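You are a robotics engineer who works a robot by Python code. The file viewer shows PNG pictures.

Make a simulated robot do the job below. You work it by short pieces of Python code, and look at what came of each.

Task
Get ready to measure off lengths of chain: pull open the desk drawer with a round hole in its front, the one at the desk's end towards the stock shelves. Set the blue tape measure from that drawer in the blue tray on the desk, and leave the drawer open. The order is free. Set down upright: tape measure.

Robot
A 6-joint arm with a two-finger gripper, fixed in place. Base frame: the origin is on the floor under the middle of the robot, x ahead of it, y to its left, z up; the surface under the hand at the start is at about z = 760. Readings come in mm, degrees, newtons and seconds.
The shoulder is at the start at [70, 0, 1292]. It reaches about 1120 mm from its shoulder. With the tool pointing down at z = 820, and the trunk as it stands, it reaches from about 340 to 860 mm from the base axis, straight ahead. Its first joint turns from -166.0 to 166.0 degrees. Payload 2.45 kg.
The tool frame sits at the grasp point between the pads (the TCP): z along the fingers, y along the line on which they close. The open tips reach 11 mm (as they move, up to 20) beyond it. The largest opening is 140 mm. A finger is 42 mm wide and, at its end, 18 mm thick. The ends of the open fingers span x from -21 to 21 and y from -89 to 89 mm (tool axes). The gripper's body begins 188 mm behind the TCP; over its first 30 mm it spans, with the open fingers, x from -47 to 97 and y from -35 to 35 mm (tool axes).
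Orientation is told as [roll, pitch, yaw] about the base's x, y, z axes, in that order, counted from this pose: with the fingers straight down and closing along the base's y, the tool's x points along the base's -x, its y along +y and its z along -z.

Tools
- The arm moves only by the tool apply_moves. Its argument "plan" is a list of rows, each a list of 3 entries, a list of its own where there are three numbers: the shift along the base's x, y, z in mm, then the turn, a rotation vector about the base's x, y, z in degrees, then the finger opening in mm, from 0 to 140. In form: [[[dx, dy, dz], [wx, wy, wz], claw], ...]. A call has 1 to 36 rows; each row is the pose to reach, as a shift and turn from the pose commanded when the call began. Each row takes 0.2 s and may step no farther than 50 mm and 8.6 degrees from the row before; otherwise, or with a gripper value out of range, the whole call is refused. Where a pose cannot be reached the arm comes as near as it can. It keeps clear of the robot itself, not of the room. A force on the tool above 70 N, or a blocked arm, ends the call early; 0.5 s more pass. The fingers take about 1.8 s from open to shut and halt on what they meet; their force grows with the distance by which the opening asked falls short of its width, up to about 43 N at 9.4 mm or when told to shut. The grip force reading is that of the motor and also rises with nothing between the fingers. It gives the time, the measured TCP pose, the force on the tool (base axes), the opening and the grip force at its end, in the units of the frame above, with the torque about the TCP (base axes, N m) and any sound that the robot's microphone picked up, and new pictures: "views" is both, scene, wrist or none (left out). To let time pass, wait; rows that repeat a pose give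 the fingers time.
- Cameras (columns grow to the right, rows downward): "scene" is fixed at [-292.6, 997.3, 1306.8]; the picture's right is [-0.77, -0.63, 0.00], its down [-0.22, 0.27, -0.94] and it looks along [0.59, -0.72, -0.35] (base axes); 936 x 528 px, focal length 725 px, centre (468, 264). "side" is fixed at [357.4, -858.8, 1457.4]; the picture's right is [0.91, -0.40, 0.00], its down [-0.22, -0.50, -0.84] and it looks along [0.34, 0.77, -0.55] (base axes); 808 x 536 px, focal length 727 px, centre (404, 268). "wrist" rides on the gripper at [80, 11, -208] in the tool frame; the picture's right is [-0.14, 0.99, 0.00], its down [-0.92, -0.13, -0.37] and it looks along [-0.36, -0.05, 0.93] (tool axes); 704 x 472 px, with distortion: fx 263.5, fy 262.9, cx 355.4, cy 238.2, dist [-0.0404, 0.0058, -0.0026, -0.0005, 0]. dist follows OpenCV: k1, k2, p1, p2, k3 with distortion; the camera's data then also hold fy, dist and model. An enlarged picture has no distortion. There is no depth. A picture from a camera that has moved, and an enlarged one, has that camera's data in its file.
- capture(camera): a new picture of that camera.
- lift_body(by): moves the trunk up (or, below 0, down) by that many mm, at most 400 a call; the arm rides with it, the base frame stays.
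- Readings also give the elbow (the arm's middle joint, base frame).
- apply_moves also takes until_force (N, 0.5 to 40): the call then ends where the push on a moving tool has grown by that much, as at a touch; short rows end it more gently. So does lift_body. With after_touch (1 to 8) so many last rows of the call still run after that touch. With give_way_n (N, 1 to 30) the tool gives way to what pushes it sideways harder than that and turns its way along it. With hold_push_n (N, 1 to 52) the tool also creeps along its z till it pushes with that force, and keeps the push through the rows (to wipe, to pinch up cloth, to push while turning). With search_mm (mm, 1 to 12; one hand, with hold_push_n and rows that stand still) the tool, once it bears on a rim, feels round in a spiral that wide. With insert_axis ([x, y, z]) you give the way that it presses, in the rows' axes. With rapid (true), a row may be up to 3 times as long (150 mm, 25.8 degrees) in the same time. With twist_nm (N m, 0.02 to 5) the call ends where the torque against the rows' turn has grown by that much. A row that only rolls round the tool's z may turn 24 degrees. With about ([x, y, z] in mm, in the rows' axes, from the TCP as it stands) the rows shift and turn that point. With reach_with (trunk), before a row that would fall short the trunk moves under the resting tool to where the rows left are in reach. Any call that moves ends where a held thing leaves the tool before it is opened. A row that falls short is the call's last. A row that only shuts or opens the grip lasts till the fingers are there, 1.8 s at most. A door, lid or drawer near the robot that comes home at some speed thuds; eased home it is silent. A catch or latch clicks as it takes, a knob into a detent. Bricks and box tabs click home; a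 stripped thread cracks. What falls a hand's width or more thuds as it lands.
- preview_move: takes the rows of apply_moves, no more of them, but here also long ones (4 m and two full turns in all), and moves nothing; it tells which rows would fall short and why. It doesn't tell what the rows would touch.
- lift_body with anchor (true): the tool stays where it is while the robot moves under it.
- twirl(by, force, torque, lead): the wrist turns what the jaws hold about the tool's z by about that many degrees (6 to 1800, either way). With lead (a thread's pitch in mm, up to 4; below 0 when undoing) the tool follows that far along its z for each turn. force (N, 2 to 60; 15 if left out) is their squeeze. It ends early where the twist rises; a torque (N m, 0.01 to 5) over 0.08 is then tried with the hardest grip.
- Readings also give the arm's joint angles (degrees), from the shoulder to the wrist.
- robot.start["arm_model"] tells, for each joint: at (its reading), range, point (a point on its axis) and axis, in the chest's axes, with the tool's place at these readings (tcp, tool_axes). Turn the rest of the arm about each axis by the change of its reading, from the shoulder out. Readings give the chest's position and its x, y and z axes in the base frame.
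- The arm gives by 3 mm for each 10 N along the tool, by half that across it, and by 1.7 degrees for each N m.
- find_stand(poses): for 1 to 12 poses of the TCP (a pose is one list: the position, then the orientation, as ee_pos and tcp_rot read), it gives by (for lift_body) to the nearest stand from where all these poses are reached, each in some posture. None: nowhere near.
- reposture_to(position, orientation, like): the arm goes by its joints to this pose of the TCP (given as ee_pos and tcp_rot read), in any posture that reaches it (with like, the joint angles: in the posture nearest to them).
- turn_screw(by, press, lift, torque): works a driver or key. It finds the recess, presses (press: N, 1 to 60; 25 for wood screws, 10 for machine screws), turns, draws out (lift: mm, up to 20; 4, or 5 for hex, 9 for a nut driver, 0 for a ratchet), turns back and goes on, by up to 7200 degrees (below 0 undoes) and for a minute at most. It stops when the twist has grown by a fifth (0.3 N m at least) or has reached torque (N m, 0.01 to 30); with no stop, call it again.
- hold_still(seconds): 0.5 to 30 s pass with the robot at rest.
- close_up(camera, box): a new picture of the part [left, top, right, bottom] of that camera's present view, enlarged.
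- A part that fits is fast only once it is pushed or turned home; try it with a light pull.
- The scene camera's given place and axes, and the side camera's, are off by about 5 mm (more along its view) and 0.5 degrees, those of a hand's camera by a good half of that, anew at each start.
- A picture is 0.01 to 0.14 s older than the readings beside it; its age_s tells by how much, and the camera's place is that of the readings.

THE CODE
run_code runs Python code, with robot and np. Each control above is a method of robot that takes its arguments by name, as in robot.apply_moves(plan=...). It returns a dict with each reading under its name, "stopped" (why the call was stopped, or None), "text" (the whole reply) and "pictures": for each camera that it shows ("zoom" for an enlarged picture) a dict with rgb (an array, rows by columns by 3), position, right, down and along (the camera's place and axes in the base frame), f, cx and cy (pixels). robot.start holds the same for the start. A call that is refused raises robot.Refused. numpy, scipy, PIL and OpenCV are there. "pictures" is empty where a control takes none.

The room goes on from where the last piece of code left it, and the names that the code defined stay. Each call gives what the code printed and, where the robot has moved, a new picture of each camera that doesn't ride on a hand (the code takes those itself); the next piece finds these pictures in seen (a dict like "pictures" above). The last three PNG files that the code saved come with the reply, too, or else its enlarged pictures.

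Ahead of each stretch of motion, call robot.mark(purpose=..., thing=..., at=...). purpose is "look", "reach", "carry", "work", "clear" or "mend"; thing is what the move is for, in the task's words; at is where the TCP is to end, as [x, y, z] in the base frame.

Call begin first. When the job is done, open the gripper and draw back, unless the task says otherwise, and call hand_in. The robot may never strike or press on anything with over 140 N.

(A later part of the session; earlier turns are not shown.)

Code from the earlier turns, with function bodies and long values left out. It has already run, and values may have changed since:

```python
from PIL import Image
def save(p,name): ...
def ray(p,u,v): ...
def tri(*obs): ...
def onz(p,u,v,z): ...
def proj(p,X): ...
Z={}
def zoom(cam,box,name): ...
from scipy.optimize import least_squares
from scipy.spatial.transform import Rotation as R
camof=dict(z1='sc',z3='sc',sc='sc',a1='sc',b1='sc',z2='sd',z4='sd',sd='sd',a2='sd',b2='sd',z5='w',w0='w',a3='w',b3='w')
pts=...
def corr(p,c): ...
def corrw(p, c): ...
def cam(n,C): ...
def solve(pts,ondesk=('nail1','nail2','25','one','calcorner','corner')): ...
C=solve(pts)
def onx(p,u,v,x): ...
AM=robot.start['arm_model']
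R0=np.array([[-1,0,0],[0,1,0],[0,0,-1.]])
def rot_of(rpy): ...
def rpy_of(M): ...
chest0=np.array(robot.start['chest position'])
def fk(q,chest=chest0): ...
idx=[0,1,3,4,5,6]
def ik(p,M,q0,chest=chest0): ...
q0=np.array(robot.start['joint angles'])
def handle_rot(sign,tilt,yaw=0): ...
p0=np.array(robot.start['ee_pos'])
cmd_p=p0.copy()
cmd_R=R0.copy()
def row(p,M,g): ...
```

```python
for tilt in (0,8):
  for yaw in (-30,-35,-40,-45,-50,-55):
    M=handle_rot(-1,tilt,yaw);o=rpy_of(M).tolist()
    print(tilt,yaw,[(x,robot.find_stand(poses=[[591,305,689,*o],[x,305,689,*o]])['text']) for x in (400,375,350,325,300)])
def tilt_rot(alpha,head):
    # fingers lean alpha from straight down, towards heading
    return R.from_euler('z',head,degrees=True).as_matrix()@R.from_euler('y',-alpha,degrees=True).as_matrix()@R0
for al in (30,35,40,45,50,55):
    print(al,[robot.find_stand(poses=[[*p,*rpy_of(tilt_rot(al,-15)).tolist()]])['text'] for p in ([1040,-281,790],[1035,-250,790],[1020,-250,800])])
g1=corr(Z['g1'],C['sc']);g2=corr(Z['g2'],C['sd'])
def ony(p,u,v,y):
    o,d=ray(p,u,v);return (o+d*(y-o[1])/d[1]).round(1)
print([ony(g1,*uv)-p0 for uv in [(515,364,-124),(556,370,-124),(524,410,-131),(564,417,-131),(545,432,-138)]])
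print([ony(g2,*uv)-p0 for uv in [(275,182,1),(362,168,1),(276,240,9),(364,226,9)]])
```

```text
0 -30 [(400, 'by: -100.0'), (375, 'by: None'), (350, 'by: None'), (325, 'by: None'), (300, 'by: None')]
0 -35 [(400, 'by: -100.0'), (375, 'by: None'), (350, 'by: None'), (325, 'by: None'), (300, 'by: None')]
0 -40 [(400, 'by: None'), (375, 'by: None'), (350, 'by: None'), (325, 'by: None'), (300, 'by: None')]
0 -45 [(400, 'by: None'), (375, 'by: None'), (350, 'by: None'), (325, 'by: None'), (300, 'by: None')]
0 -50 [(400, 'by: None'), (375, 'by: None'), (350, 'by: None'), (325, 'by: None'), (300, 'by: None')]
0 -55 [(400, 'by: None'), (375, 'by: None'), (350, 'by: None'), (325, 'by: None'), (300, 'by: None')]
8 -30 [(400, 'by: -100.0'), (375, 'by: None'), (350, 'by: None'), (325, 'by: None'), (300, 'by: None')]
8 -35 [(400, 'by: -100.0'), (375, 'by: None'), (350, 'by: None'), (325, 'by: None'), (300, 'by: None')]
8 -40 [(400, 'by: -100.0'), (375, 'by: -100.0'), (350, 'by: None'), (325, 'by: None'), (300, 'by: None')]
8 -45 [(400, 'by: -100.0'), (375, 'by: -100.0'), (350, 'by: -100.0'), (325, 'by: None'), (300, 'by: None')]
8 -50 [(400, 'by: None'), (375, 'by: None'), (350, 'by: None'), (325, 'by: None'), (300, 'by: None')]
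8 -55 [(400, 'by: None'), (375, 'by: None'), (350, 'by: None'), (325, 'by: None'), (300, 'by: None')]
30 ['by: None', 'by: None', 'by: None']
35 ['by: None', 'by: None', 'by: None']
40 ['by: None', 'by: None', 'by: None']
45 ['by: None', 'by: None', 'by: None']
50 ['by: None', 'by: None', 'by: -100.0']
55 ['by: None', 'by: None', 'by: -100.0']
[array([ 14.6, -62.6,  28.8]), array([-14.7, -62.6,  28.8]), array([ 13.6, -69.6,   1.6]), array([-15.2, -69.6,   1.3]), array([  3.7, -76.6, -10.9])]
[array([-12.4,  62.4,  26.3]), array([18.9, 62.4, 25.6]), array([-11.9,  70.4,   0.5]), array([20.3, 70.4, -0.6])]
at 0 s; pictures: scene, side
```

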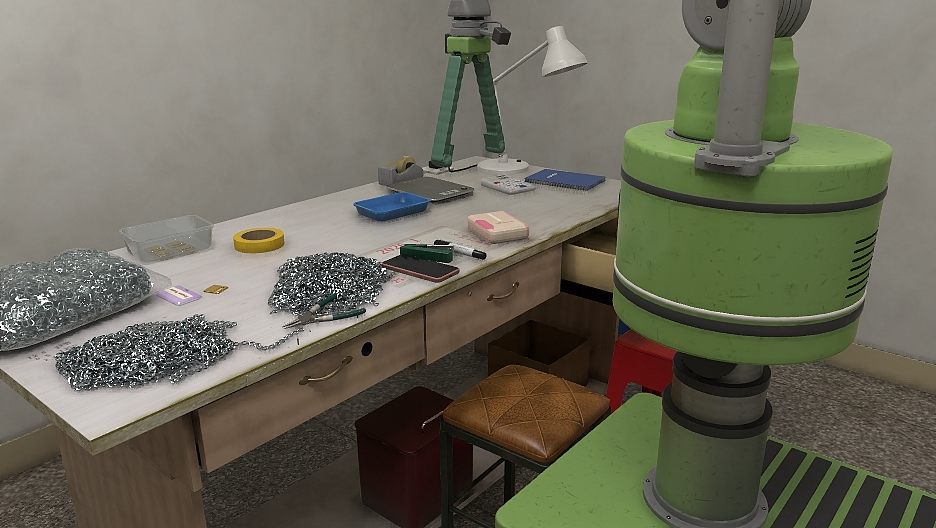

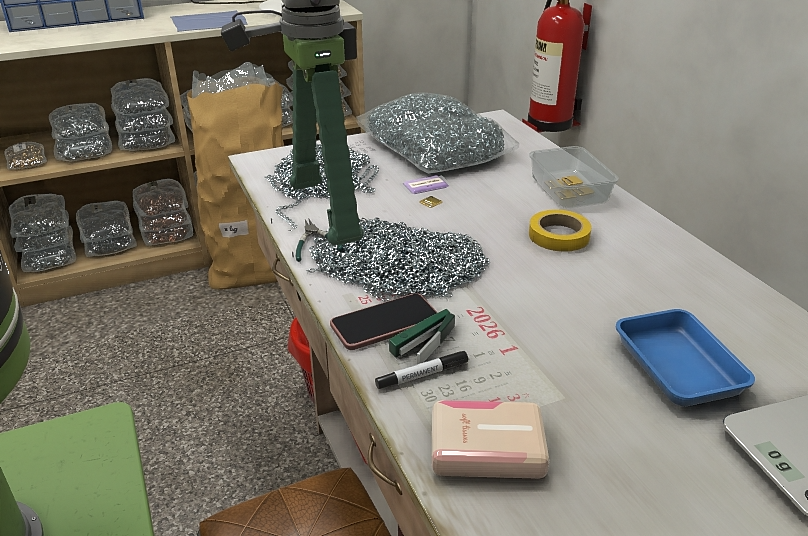

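```python
MH=handle_rot(-1,0,-40)
PH=np.array([590,298,689.])
robot.mark(purpose='reach',thing='handle of the desk drawer with the round hole',at=PH.tolist())
r=robot.lift_body(by=-100);print(r['text'])
cmd_p=np.array(r['ee_pos']);cmd_R=R0.copy()
def bez(P,s):
    P=[np.array(p,float) for p in P]
    while len(P)>1:P=[a+(b-a)*s for a,b in zip(P[:-1],P[1:])]
    return P[0]
def ease(t):
    t=np.clip(t,0,1);return t*t*(3-2*t)
def slerp(A,B,s): return R.from_rotvec(R.from_matrix(B@A.T).as_rotvec()*s).as_matrix()@A
def steps(path):
    pp,MM=cmd_p,cmd_R;a=b=0
    for p,M,g in path:
        a=max(a,np.linalg.norm(p-pp));b=max(b,np.degrees(R.from_matrix(M@MM.T).magnitude()));pp,MM=p,M
    return round(a,1),round(b,1)
def go(path,**kw):
    global cmd_p,cmd_R,last
    last=robot.apply_moves(plan=[row(*x) for x in path],**kw);print(last['text'])
    if last['stopped'] or 'give_way_n' in kw: cmd_p=np.array(last['ee_pos']);cmd_R=rot_of(last['tcp_rot'])
    else: cmd_p=np.array(path[-1][0],float);cmd_R=path[-1][1]
    return last
pre=PH-55*MH[:,2]
N=20
path=[(bez([cmd_p,[540,150,910],[490,382,800],pre],ease(i/N)),slerp(R0,MH,ease(i/N)),140+(32-140)*min(1,i/12)) for i in range(1,N+1)]
print(steps(path))
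chest=np.array(r['chest position']);q=np.array(r['joint angles'])
for p,M,g in path:
    q,e=ik(p,M,q,chest)
    tips=np.array([p+M@[a,b*(g/2+19),20] for a in(-21,21) for b in(-1,1)])
    print(p.round(0),q.round(0),round(e,1),'tip xmax',tips[:,0].max().round(0),'zmin',tips[:,2].min().round(0))
print(robot.preview_move(plan=[row(*x) for x in path]+[row([x,298,689],MH,0) for x in (590,500,450,400,380,360,350,340,330)])['text'])
for al in (40,45,50,55):
    print(al,robot.preview_move(plan=[row([1035,-270,850],tilt_rot(al,-15),60),row([1035,-270,792],tilt_rot(al,-15),60)])['text'][:200])
```

```text
time: 1.8
ee_pos: [592.8, -63.4, 912.5]
tcp_rot: [0.0, 0.1, 0.0]
force: [0.8, 0.4, 0.8]
moment: [-0.01, 0.0, -0.03]
gripper_width: 140.0
finger_force: 0.1
joint angles: [6.9, 33.9, 0.0, 109.3, 0.0, 36.9, -6.9]
elbow: [333.3, -30.9, 1514.6]
trunk travel left (down, up): [-2.0, 228.0]
chest position: [40.6, -0.1, 1191.9]
chest axes: [[1.0, 0.0, -0.0002], [0.0, 1.0, 0.0], [0.0002, 0.0, 1.0]]
(np.float64(43.8), np.float64(7.5))
[592. -59. 912.] [  6.  33.   0. 110.  -1.  36.  -6.] 0.0 tip xmax 613.0 zmin 891.0
[588. -45. 912.] [  4.  32.   0. 112.  -4.  34.  -1.] 0.0 tip xmax 611.0 zmin 888.0
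[583. -24. 911.] [ -0.  31.   0. 115. -10.  32.   6.] 0.0 tip xmax 608.0 zmin 883.0
[577.   3. 908.] [ -6.  31.   0. 117. -18.  30.  18.] 0.0 tip xmax 604.0 zmin 876.0
[569.  37. 904.] [-13.  31.   0. 119. -30.  29.  33.] 0.0 tip xmax 598.0 zmin 867.0
[560.  74. 897.] [-21.  33.   0. 120. -41.  31.  49.] 0.0 tip xmax 591.0 zmin 856.0
[551. 115. 887.] [-30.  36.   0. 120. -50.  35.  63.] 0.0 tip xmax 584.0 zmin 842.0
[543. 156. 875.] [-38.  40.   0. 117. -54.  41.  72.] 0.0 tip xmax 577.0 zmin 827.0
[535. 196. 859.] [-46.  46.   0. 112. -56.  48.  77.] 0.0 tip xmax 570.0 zmin 811.0
[529. 233. 841.] [-52.  53.   0. 106. -57.  55.  80.] 0.0 tip xmax 564.0 zmin 793.0
[524. 266. 822.] [-57.  61.   0.  98. -58.  62.  81.] 0.0 tip xmax 559.0 zmin 775.0
[522. 293. 801.] [-61.  68.   0.  90. -58.  69.  80.] 0.0 tip xmax 556.0 zmin 758.0
[522. 314. 780.] [-64.  76.   0.  82. -60.  76.  78.] 0.0 tip xmax 556.0 zmin 737.0
[524. 329. 760.] [-66.  83.   0.  74. -62.  81.  76.] 0.0 tip xmax 557.0 zmin 718.0
[528. 337. 741.] [-67.  90.   0.  66. -64.  86.  73.] 0.0 tip xmax 560.0 zmin 700.0
[533. 340. 723.] [-67.  97.   0.  59. -67.  91.  71.] 0.0 tip xmax 564.0 zmin 685.0
[538. 339. 709.] [-67. 102.   0.  53. -70.  94.  68.] 0.0 tip xmax 569.0 zmin 672.0
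[543. 337. 698.] [-67. 106.   0.  48. -73.  96.  66.] 0.0 tip xmax 573.0 zmin 662.0
[547. 334. 691.] [-67. 109.   0.  45. -74.  97.  65.] 0.0 tip xmax 576.0 zmin 656.0
[548. 333. 689.] [-67. 110.   0.  43. -75.  97.  64.] 0.0 tip xmax 577.0 zmin 654.0
would fall short: row 27, 28, 29 (row 27: the arm would meet the robot's body; short by 11.0 mm and 0.0 degrees; no clear posture reaches the last pose from here; it does with the tool turned by [7.0, 8.0, -11.0] degrees about the base axes; with reach_with the robot looks for a place from which the rows are in reach)
40 would fall short: row 2 (row 2: the arm is stretched; short by 29.0 mm and 0.0 degrees; no clear posture reaches the last pose from here; with reach_with the robot looks for a place from which the row
45 every row is in reach
50 every row is in reach
55 every row is in reach
at 2 s; pictures: scene, side
```

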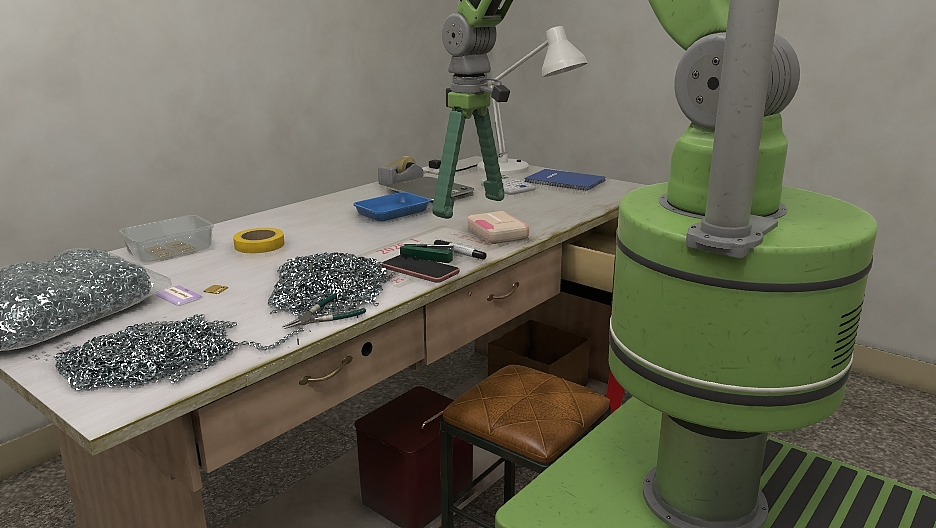

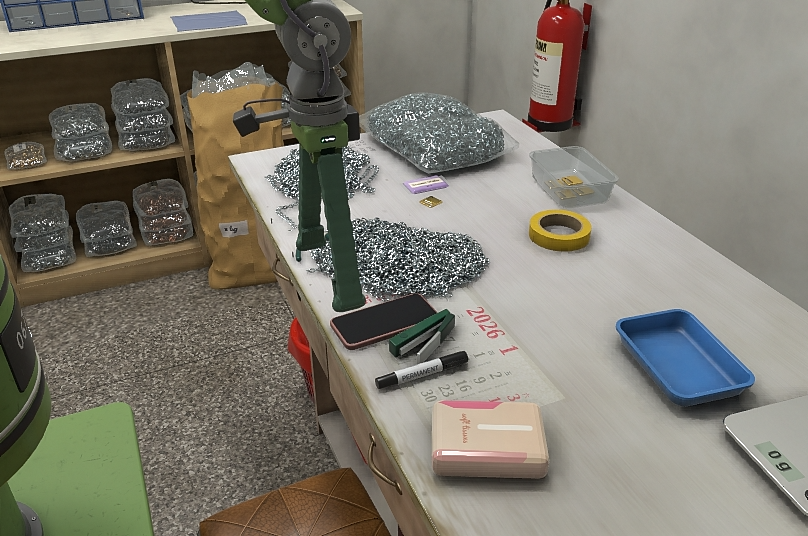

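```python
r=go(path,views='wrist');w1=r['pictures']['wrist'];save(w1,'w1.png')
print(proj(corrw(w1,C['w']),[597.5,302,689]))
zoom('wrist',[255,140,455,330],'h1');zoom('scene',[270,325,420,425],'h2');
```

```text
time: 6.3
ee_pos: [548.8, 332.8, 688.5]
tcp_rot: [-90.0, -0.2, 50.1]
force: [-0.7, -0.5, 0.2]
moment: [0.0, -0.01, 0.03]
gripper_width: 31.6
finger_force: 0.0
joint angles: [-66.6, 110.0, 0.0, 42.9, -75.2, 97.4, 64.1]
elbow: [219.1, 344.1, 1012.6]
joints allow a turn about the tool's z of: [100.0, -230.0]
trunk travel left (down, up): [-2.0, 228.0]
chest position: [40.4, -0.1, 1191.8]
chest axes: [[1.0, 0.0, 0.0], [0.0, 1.0, 0.0], [0.0, 0.0, 1.0]]
[356.  224.6]
at 6 s; pictures: scene, side, w1.png, h1.png, h2.png
```

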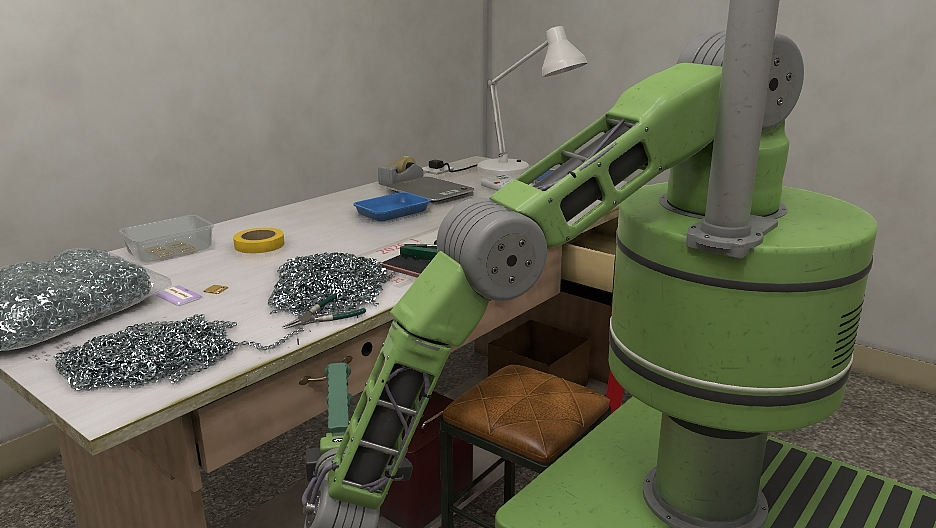

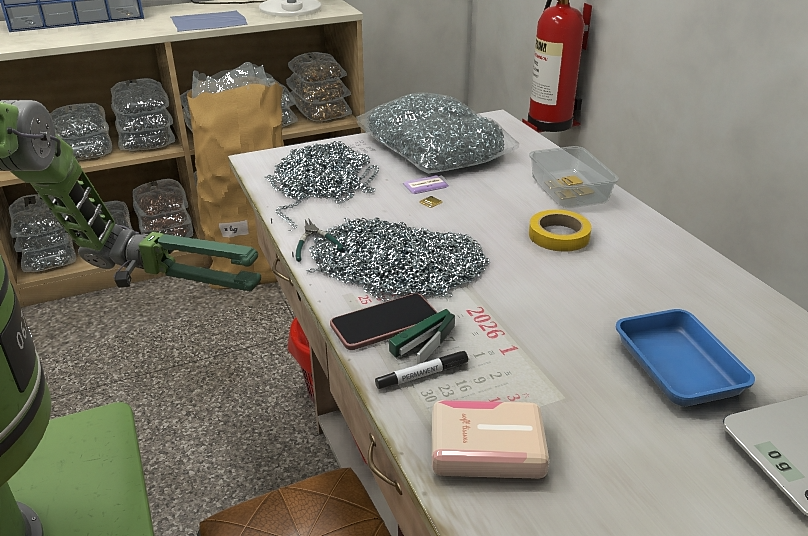

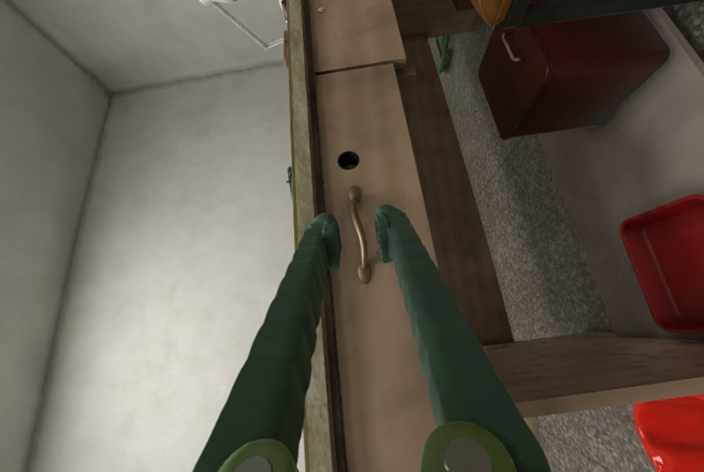

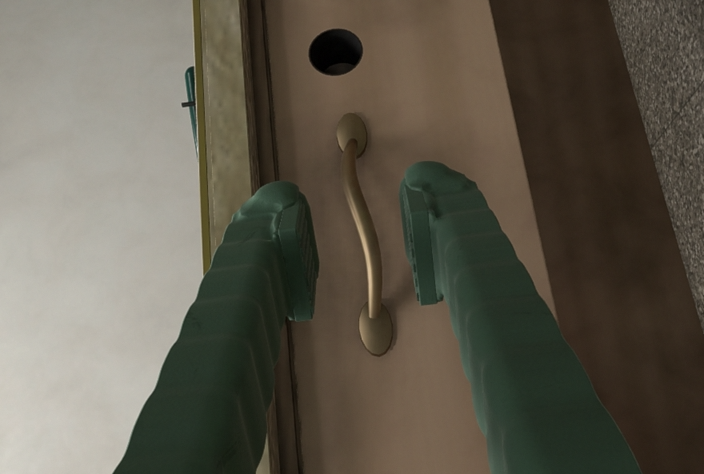

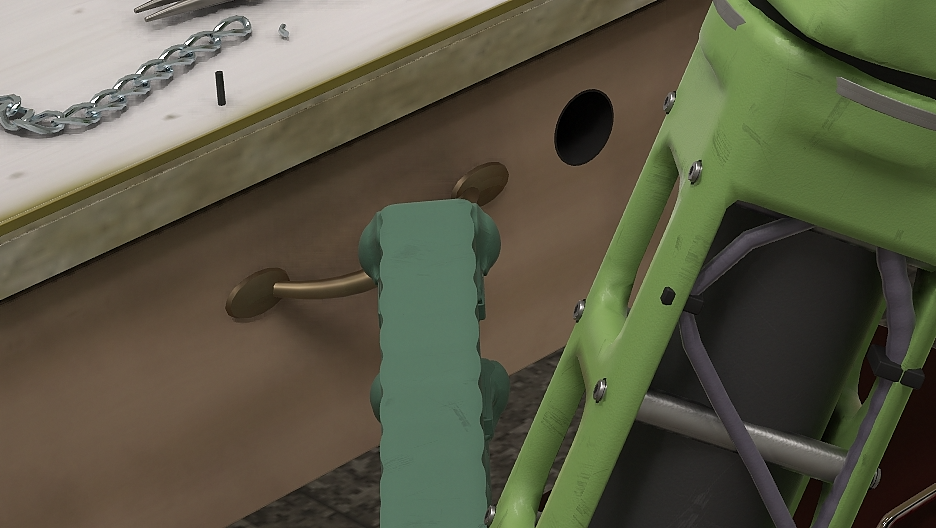

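```python
camof['h1']='w'
print([proj(cam('h1',C),P) for P in ([615.7,349.7,688.9],[615.7,254.9,688.8],[616.1,206.3,690.1])])
pts['lf'].append(('h1',376,329));pts['rf'].append(('h1',351.5,135));pts['hole']=[('z3',728,115),('h1',335.5,52)]
pts['nail2'].append(('h1',195,103))
C=solve(pts)
c3=cam('z3',C);c4=cam('z4',C);c5=cam('z5',C)
zz=tri(*[(cam(n,C),u,v) for n,u,v in pts['lf']])[0][2]
print(onz(c3,440,324,zz),onz(c4,328,272,zz),onz(c5,345,205,zz))
```

```text
[array([370.5, 326.3]), array([346.6, 133.5]), array([333.5,  49.3])]
{'sc': array([-0.03,  4.1 ,  0.7 ,  0.25, -0.14,  0.53]), 'sd': array([ 5.52,  3.37, -7.66,  0.09,  0.25,  0.31]), 'w': array([-2.11, -2.59, -0.27,  0.  ,  0.16,  0.36])} 759.3697333120242 27.703257400678194
nail1top (array([611.9, 357.7, 770.3]), [0.1, 0.2, 0.1])
nail1 (array([612. , 357.9, 759.5]), [0.3, 0.4, 0.2])
nail2 (array([614.8, 224.6, 760.4]), [0.8, 0.8, 0.3, 1.4])
pivot (array([670.3, 294.7, 769.2]), [0.2, 0.5, 0.6])
buckle (array([926.8, 312.4, 761.8]), [0.3, 0.6, 0.8])
wafer (array([945.9, 380. , 769.3]), [0.6, 1.0, 0.9])
tape (array([1088.9,   98.5,  784.9]), [0.7, 0.7])
25 (array([684.1,  52.1, 759.4]), [0.0, 0.4, 0.4])
one (array([ 834.4, -152.8,  758.5]), [1.2, 0.4, 0.8])
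calcorner (array([ 851.6, -273.5,  759.8]), [1.5, 0.7, 0.8])
corner (array([602.8, 700.9, 758.3]), [0.5, 0.5])
lf (array([614. , 349.9, 687.1]), [0.7, 0.5, 0.8])
rf (array([614.1, 255.3, 687. ]), [0.6, 0.5, 0.9])
hole (array([616.2, 206.3, 689. ]), [0.1, 0.1])
tis (array([ 728.6, -317.7,  796.3]), [0.5, 0.5])
h2 (array([ 613.3, -253.1,  670.5]), [0.1, 0.1])
[595.4 308.  687.1] [596.3 305.3 687.1] [596.1 303.1 687.1]
at 6 s; pictures: none, as the robot has not moved
```

```python
PH=np.array([588.5,299,687.8])
robot.mark(purpose='reach',thing='handle of the desk drawer with the round hole',at=PH.tolist())
a=cmd_p.copy()
r=go([(a+(PH-a)*s,MH,32) for s in (.2,.45,.7,.85,.95,1)],until_force=6)
if not r['stopped']:
    r=go([(PH,MH,0)],views='wrist')
zoom('wrist',[275,130,435,320],'h3');zoom('side',[240,235,330,305],'h4');
```

```text
time: 8.9
ee_pos: [588.9, 300.1, 686.3]
tcp_rot: [-89.9, -0.2, 50.1]
force: [-1.4, 0.8, 0.5]
moment: [0.03, 0.0, 0.0]
gripper_width: 31.6
finger_force: 0.0
joint angles: [-61.5, 108.8, 0.0, 47.0, -79.5, 94.6, 66.5]
elbow: [252.5, 338.3, 1019.9]
joints allow a turn about the tool's z of: [100.0, -230.0]
trunk travel left (down, up): [-2.0, 228.0]
chest position: [40.3, -0.1, 1191.8]
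chest axes: [[1.0, 0.0, 0.0], [0.0, 1.0, 0.0], [0.0, 0.0, 1.0]]
time: 10.3
ee_pos: [589.2, 300.6, 689.6]
tcp_rot: [-91.0, 0.6, 50.0]
force: [1.9, 2.9, 8.7]
mean force: [-0.13, -0.03, 4.16]
moment: [-0.74, -0.14, -0.04]
gripper_width: 9.0
finger_force: 42.5
joint angles: [-61.5, 109.6, 0.0, 45.7, -79.9, 95.7, 65.1]
elbow: [250.7, 331.2, 1014.3]
joints allow a turn about the tool's z of: [100.0, -230.0]
trunk travel left (down, up): [-2.0, 228.0]
chest position: [40.1, -0.1, 1191.8]
chest axes: [[1.0, 0.0, 0.0003], [0.0, 1.0, 0.0], [-0.0003, 0.0, 1.0]]
at 10 s; pictures: scene, side, h3.png, h4.png
```

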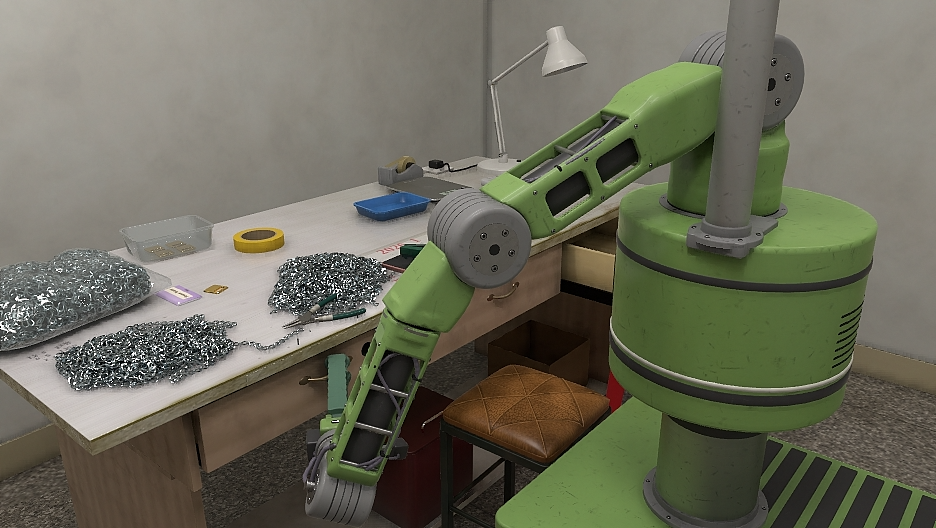

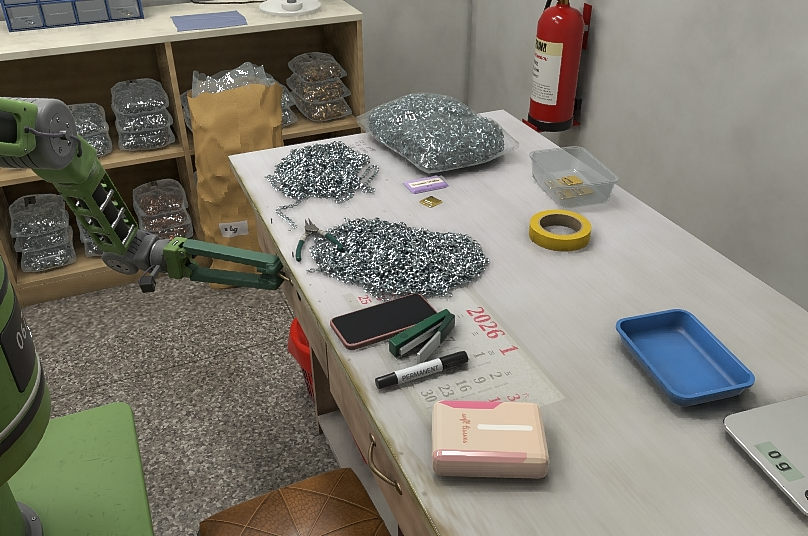

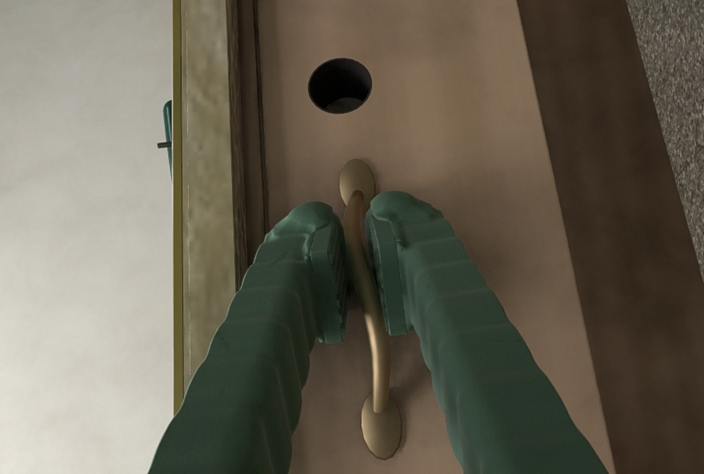

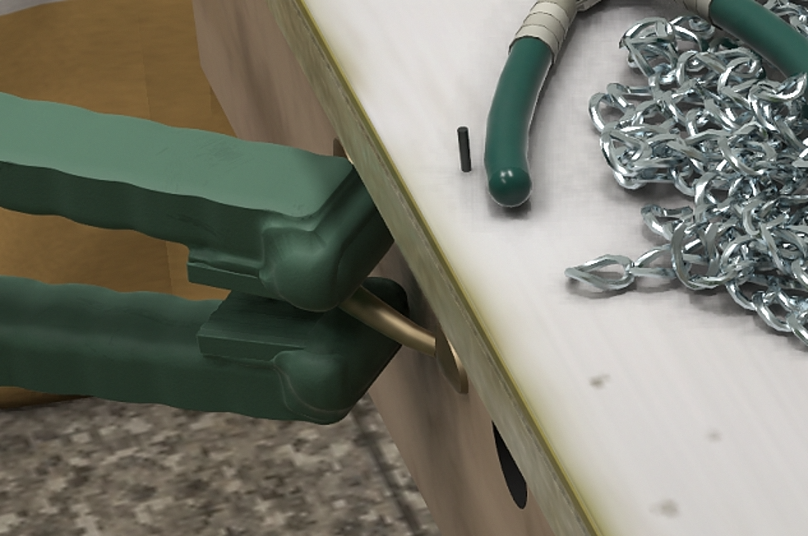

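```python
robot.mark(purpose='work',thing='desk drawer with the round hole',at=[428,300,690])
a=cmd_p.copy();N=16
path=[(np.array([a[0]-160*ease(i/N),299+min(1,i/3),687.8+2.5*min(1,i/3)]),MH,0) for i in range(1,N+1)]
r=go(path,views='wrist');save(r['pictures']['wrist'],'w2.png')
zoom('scene',[180,290,520,528],'d1');zoom('side',[150,200,350,380],'d2');
```

```text
time: 13.8
ee_pos: [432.1, 299.9, 688.6]
tcp_rot: [-91.0, 1.0, 50.0]
force: [8.1, 4.4, -2.1]
moment: [-0.84, -0.15, -0.13]
gripper_width: 8.2
finger_force: 42.4
joint angles: [-77.1, 104.5, 0.0, 62.4, -63.8, 96.8, 77.4]
elbow: [159.4, 380.3, 1048.4]
joints allow a turn about the tool's z of: [90.0, -250.0]
trunk travel left (down, up): [-2.0, 228.0]
chest position: [40.8, 0.2, 1191.8]
chest axes: [[1.0, 0.0, -0.0004], [0.0, 1.0, -0.0003], [0.0004, 0.0003, 1.0]]
at 14 s; pictures: scene, side, w2.png, d1.png, d2.png
```

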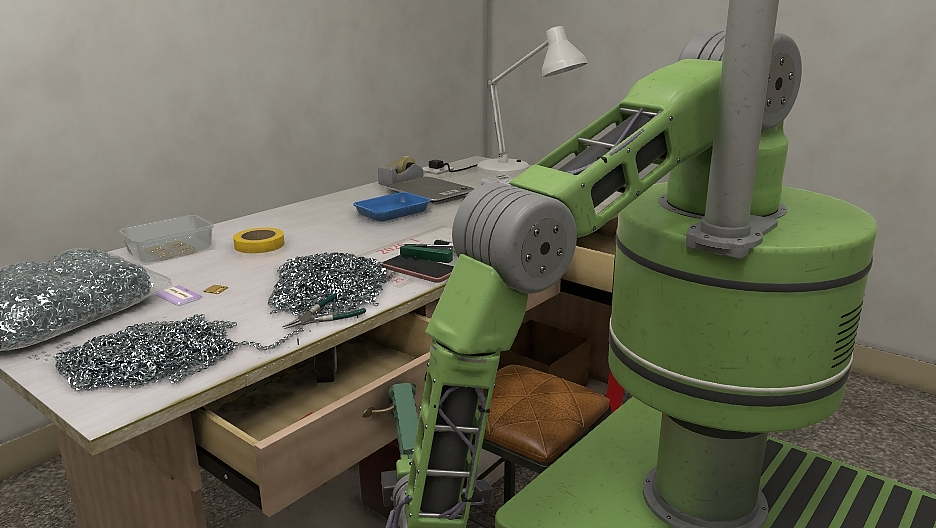

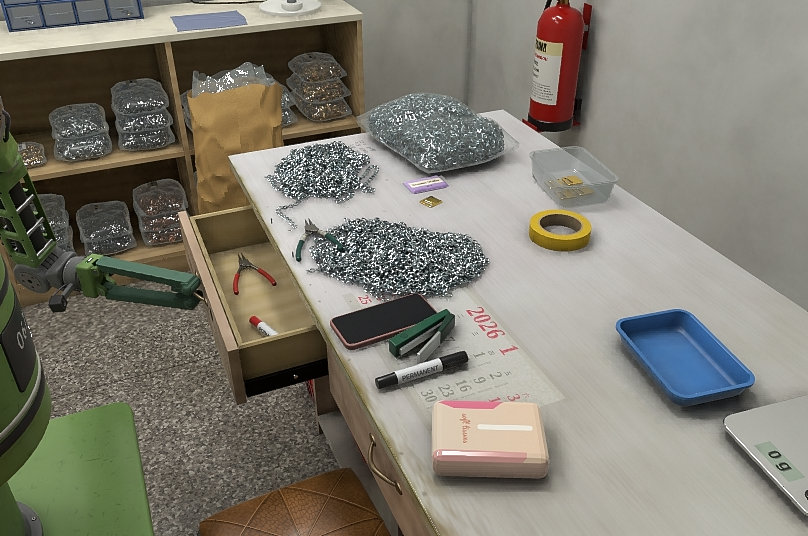

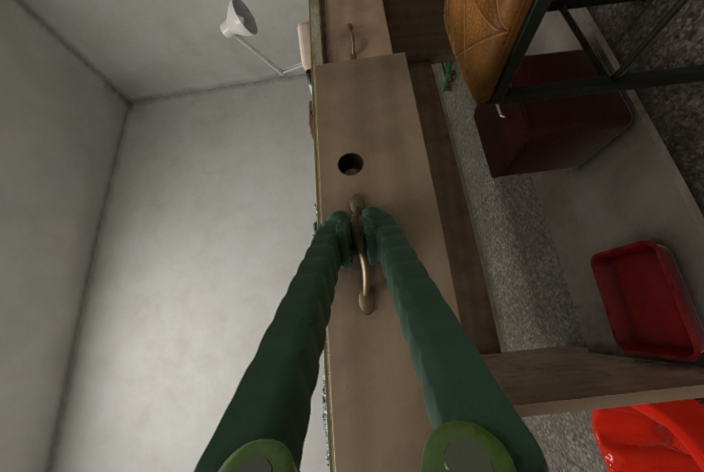

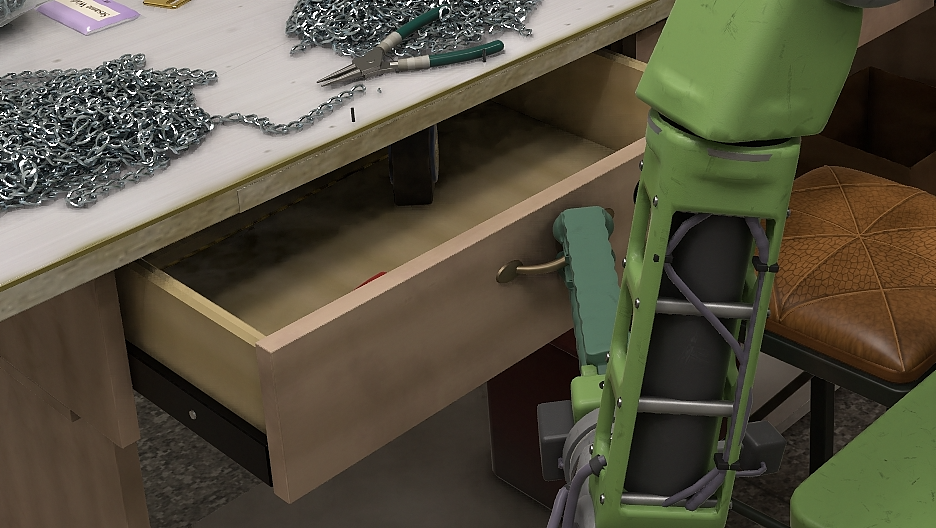

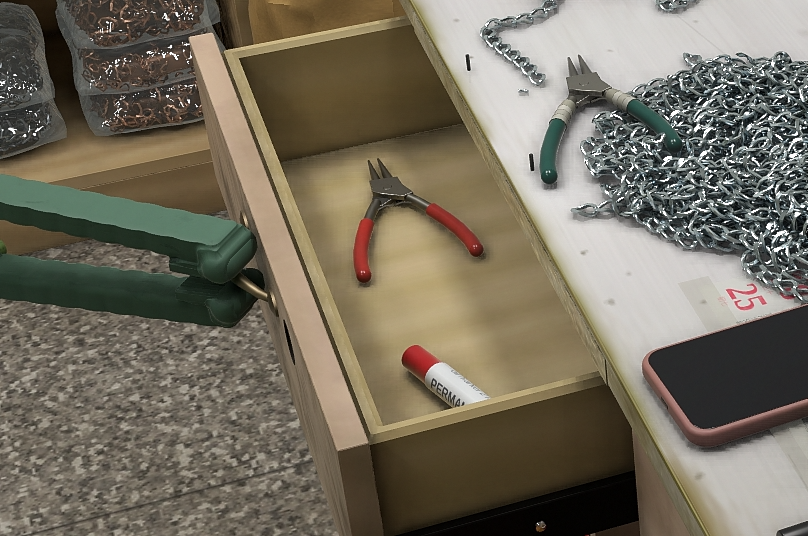

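```python
def bright(n,g=0.5):
    im=(255*(Z[n]['rgb']/255.)**g).astype(np.uint8);Image.fromarray(im).save(n+'.png')
zoom('scene',[250,330,390,410],'t1');bright('t1')
camof.update(d1='sc',d2='sd',t1='sc')
d1=cam('d1',C);d2=cam('d2',C)
print('front top left',tri((d1,272,351),(d2,189,37)),tri((d1,256,342),(d2,212,33)))
P=tri((d1,262,338),(d2,226,51));print('side wall top',P)
wt=onz(d2,243,58,P[0][2]);print('inner corner top',wt,onz(d2,383,427,P[0][2]))
print('floor',ony(d2,285,160,wt[1]),ony(d2,460,124,wt[1]))
for z in (620,625,630):print(onz(d1,395,204,z),onz(d1,432,203,z),onz(d1,390,180,z))
```

```text
front top left (array([458.4, 542.6, 725. ]), [0.3, 0.3]) (array([474.2, 543. , 724.7]), [0.5, 0.5])
side wall top (array([481.9, 532.2, 716.5]), [3.0, 3.0])
inner corner top [488.6 512.7 716.5] [485.   75.6 716.5]
floor [504.4 512.7 629.4] [632.  512.7 628.1]
[691.7 267.8 620. ] [668.7 246.8 620. ] [727.6 244.  620. ]
[684.5 273.1 625. ] [661.8 252.3 625. ] [720.2 249.5 625. ]
[677.4 278.5 630. ] [654.8 257.8 630. ] [712.8 255.  630. ]
at 14 s; pictures: t1.png
```

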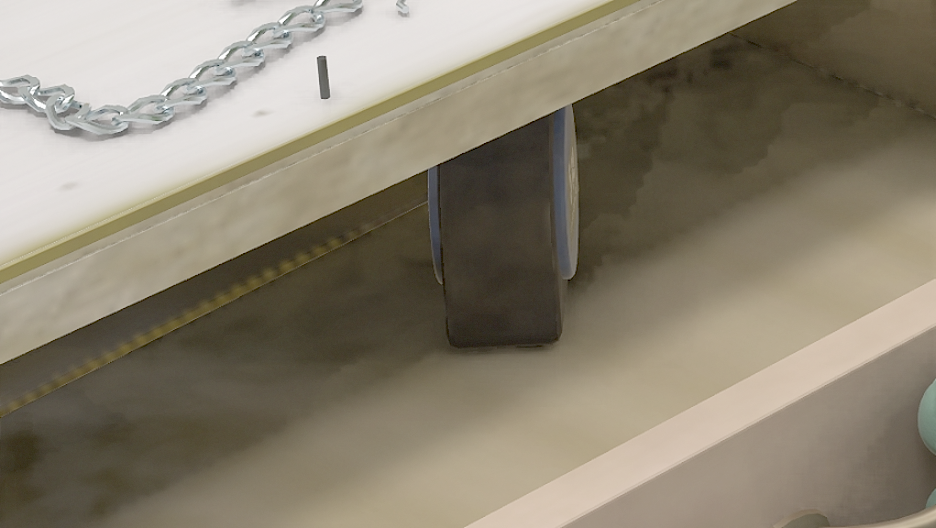

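```python
t1=cam('t1',C);print('back wall',onz(t1,0,412,628),onz(t1,425,204,628))
off=np.array([8.,4,0]);c0=cmd_p+off;N=28
path=[]
for i in range(1,N+1):
    s=i/N;Rz=R.from_euler('z',-19*s,degrees=True).as_matrix()
    path.append((c0+[-140*s,0,0]-Rz@off,Rz@MH,0))
print(robot.preview_move(plan=[row(*x) for x in path])['text'])
q=np.array(last['joint angles'])
for p,M,g in path[3::4]:
    q,e=ik(p,M,q,chest);print(p.round(0),q.round(1))
```

```text
back wall [745.9 378.5 628. ] [750.1 228.3 628. ]
every row is in reach
[408. 300. 690.] [-78.8 104.    0.   61.7 -59.3  97.4  77.7]
[388. 301. 690.] [-80.  104.6   0.   59.4 -55.6  99.2  76.8]
[368. 301. 690.] [-81.2 105.3   0.   57.  -52.1 101.1  76.1]
[348. 302. 690.] [-82.2 106.    0.   54.5 -48.6 103.2  75.5]
[328. 302. 690.] [-83.2 106.8   0.   51.9 -45.3 105.3  75. ]
[308. 302. 690.] [-84.  107.6   0.   49.3 -42.1 107.6  74.8]
[288. 303. 690.] [-84.8 108.5   0.   46.6 -38.9 109.8  74.7]
at 14 s; pictures: scene, side
```

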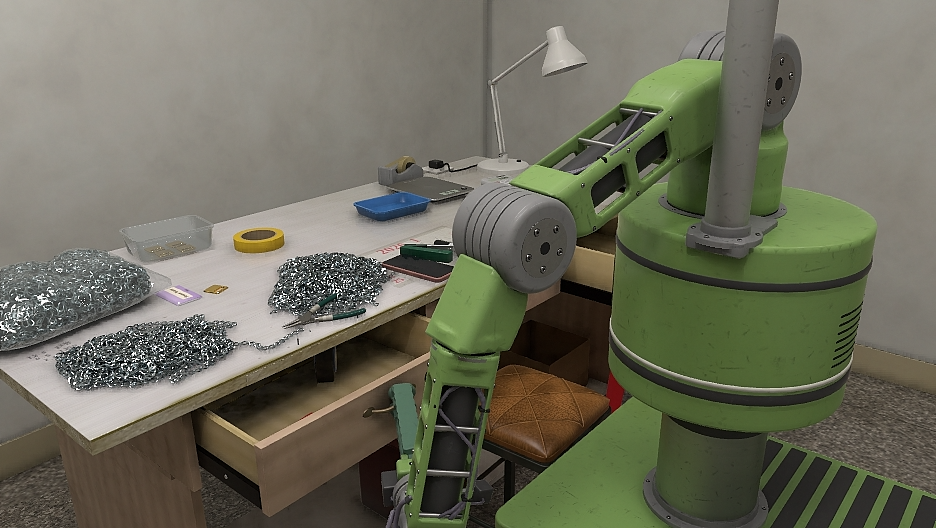

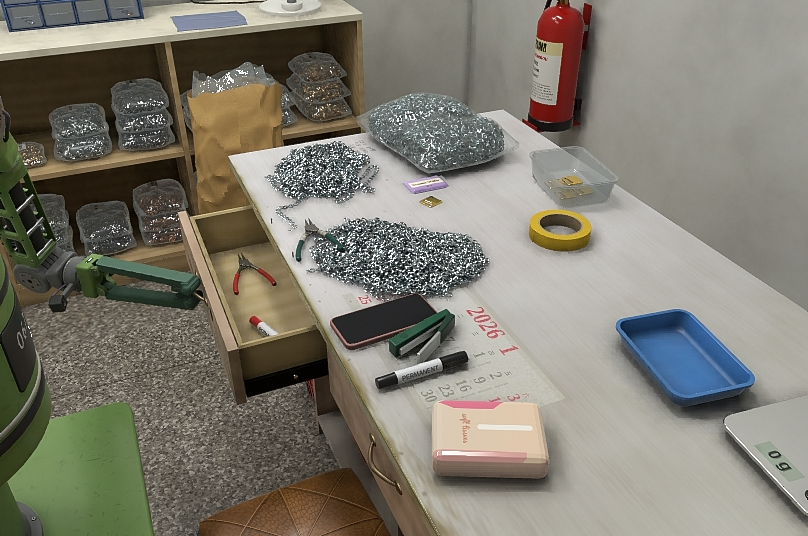

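```python
robot.mark(purpose='work',thing='desk drawer with the round hole',at=path[25][0].round(0).tolist())
r=go(path[:26],until_force=9,views='wrist')
zoom('wrist',[275,130,435,320],'h5');zoom('scene',[290,330,450,430],'t2');bright('t2',.6);zoom('side',[130,200,350,400],'d3');
```

```text
time: 19.4
ee_pos: [301.0, 303.6, 688.2]
tcp_rot: [-90.8, 0.6, 33.1]
force: [7.6, 2.0, -2.4]
moment: [-0.72, 0.05, 0.27]
gripper_width: 8.1
finger_force: 43.1
joint angles: [-84.3, 108.9, 0.0, 47.1, -41.5, 109.2, 73.8]
elbow: [106.3, 378.7, 1018.1]
joints allow a turn about the tool's z of: [90.0, -240.0]
trunk travel left (down, up): [-2.0, 228.0]
chest position: [40.9, 0.2, 1191.8]
chest axes: [[1.0, 0.0, -0.0005], [0.0, 1.0, -0.0003], [0.0005, 0.0003, 1.0]]
at 19 s; pictures: scene, side, h5.png, t2.png, d3.png
```

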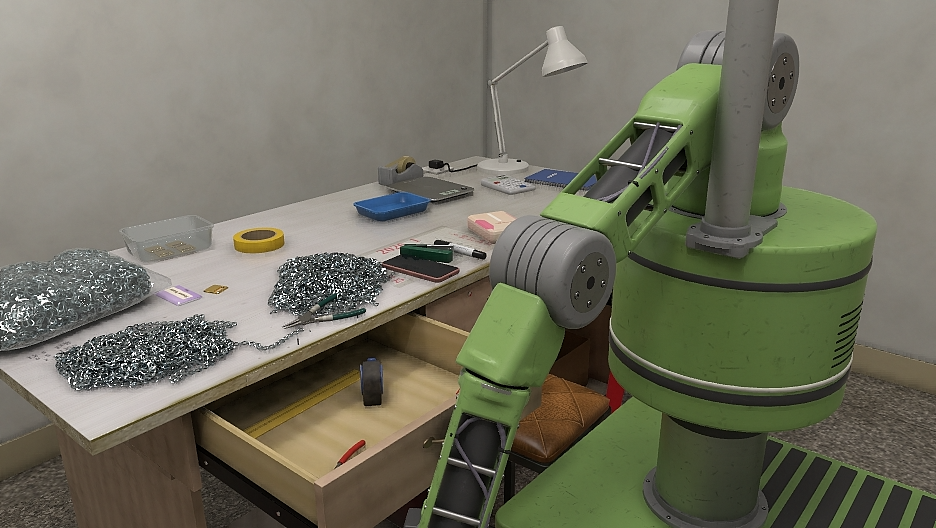

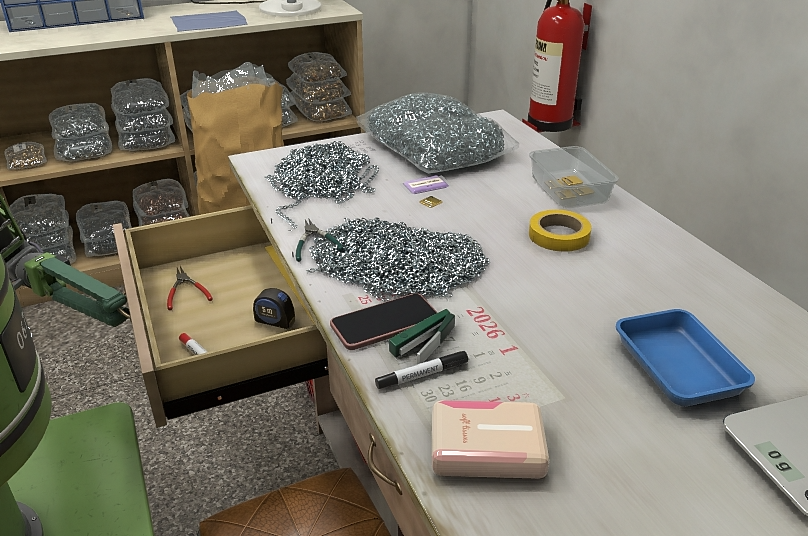

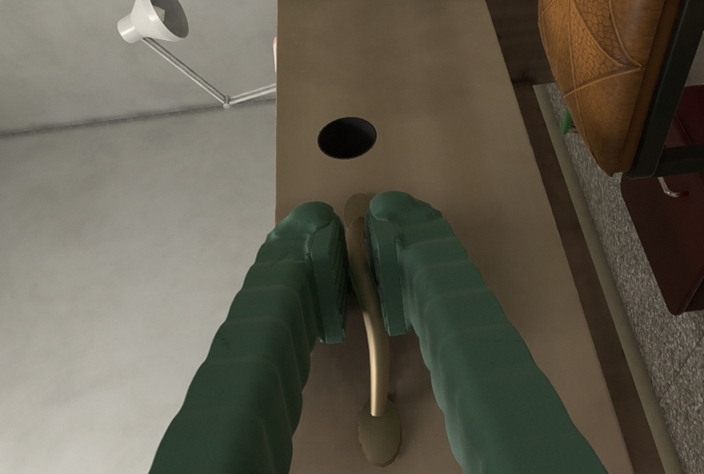

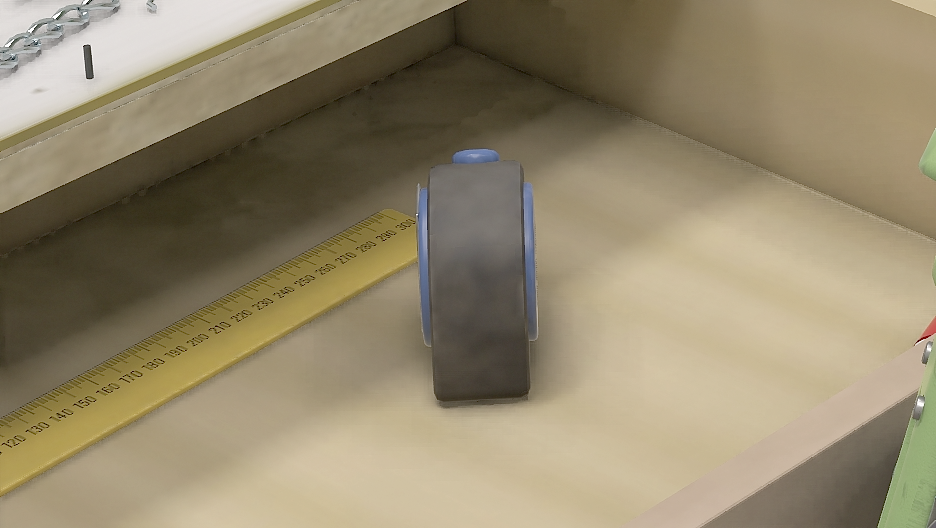

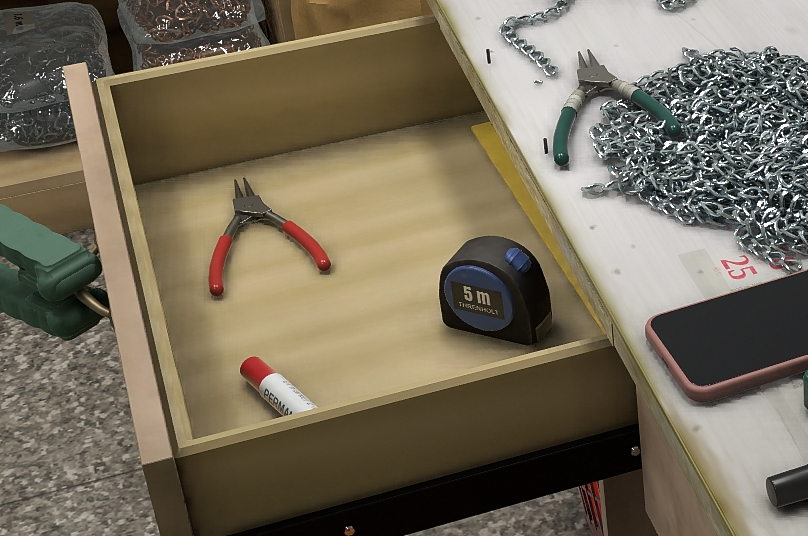

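```python
zoom('side',[230,275,320,340],'t3');bright('t3',.6);zoom('side',[600,295,770,415],'y1');zoom('scene',[345,180,440,230],'y2');camof.update(t2='sc',t3='sd',d3='sd',y1='sd',y2='sc')
```

```text
at 19 s; pictures: t3.png, y1.png, y2.png
```

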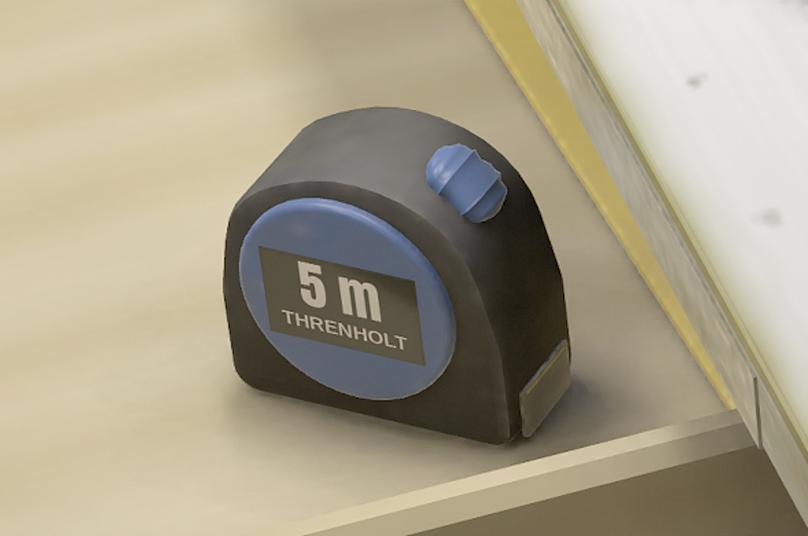

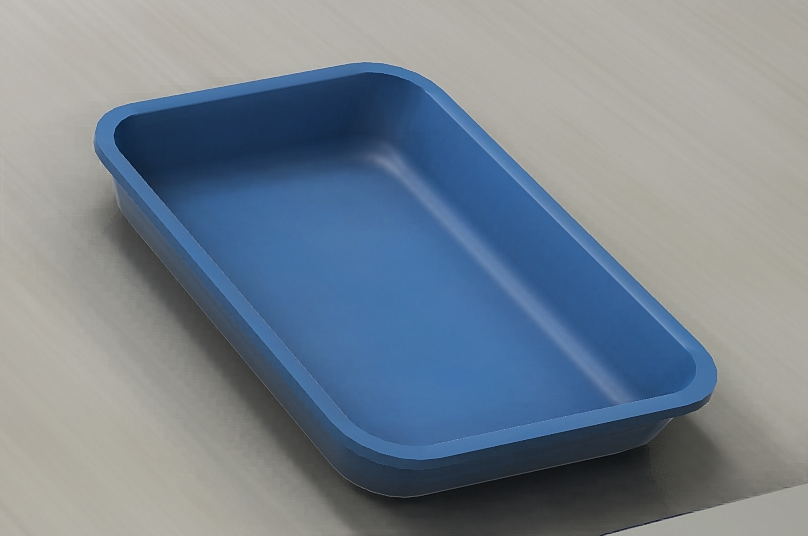

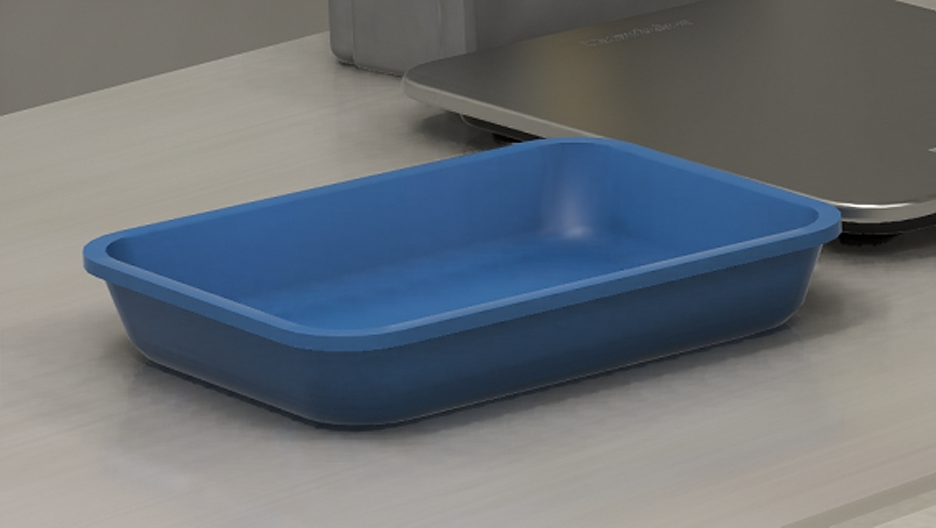

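```python
t2=cam('t2',C);t3=cam('t3',C);y1=cam('y1',C);y2=cam('y2',C)
print('button',tri((t2,476,154),(t3,452,160)))
print('rear bottom right',tri((t2,527,398),(t3,250,386)))
for z in (626,628):
  print('base',onz(t3,250,387,z),onz(t3,500,445,z),onz(t3,568,375,z),onz(t2,438,402,z),onz(t2,527,398,z))
print('ruler',onz(t2,385,209,629),onz(t2,0,495,629),onz(t2,415,260,629),onz(t3,465,0,629),onz(t3,727,408,629))
def onplane(p,u,v,P,n):
    o,d=ray(p,u,v);return (o+d*((np.array(P)-o)@n)/(d@n)).round(1)
print('label centre',tri((t2,536,262),(t3,342,305)))
print('tray y1',[onz(y1,*uv,786) for uv in [(130,104),(350,64),(425,79),(708,353),(690,404),(430,459),(335,428),(98,146)]])
print('tray y2',[onz(y2,*uv,786) for uv in [(110,234),(540,140),(625,141),(830,204),(820,230),(385,333),(285,329),(90,260)]])
```

```text
button (array([585. , 224.4, 686.6]), [0.3, 0.3])
rear bottom right (array([538.3, 249.5, 621. ]), [0.2, 0.2])
base [537.4 242.8 626. ] [583.2 199.4 626. ] [604.3 218.  626. ] [552.9 275.5 626. ] [531.9 255.  626. ]
base [536.9 240.1 628. ] [582.6 196.8 628. ] [603.7 215.4 628. ] [550.5 277.6 628. ] [529.5 257.2 628. ]
ruler [660.7 202.1 629. ] [615.8 404.4 629. ] [624.8 220.2 629. ] [623.4 371.5 629. ] [632.5 188.  629. ]
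label centre (array([557. , 225. , 655.1]), [0.1, 0.1])
tray y1 [array([1011.6, -185.6,  786. ]), array([1094.5, -197.6,  786. ]), array([1111.9, -214.7,  786. ]), array([1093.2, -358.4,  786. ]), array([1070.9, -373.4,  786. ]), array([ 983.7, -360.6,  786. ]), array([ 967.2, -339. ,  786. ]), array([ 987.5, -200. ,  786. ])]
tray y2 [array([1113.7, -222.5,  786. ]), array([1092.1, -362.8,  786. ]), array([1072.8, -377. ,  786. ]), array([ 984.1, -365. ,  786. ]), array([ 968.8, -344.4,  786. ]), array([ 989.9, -204.4,  786. ]), array([1012.3, -190.8,  786. ]), array([1099. , -202.3,  786. ])]
at 19 s; pictures: none, as the robot has not moved
```

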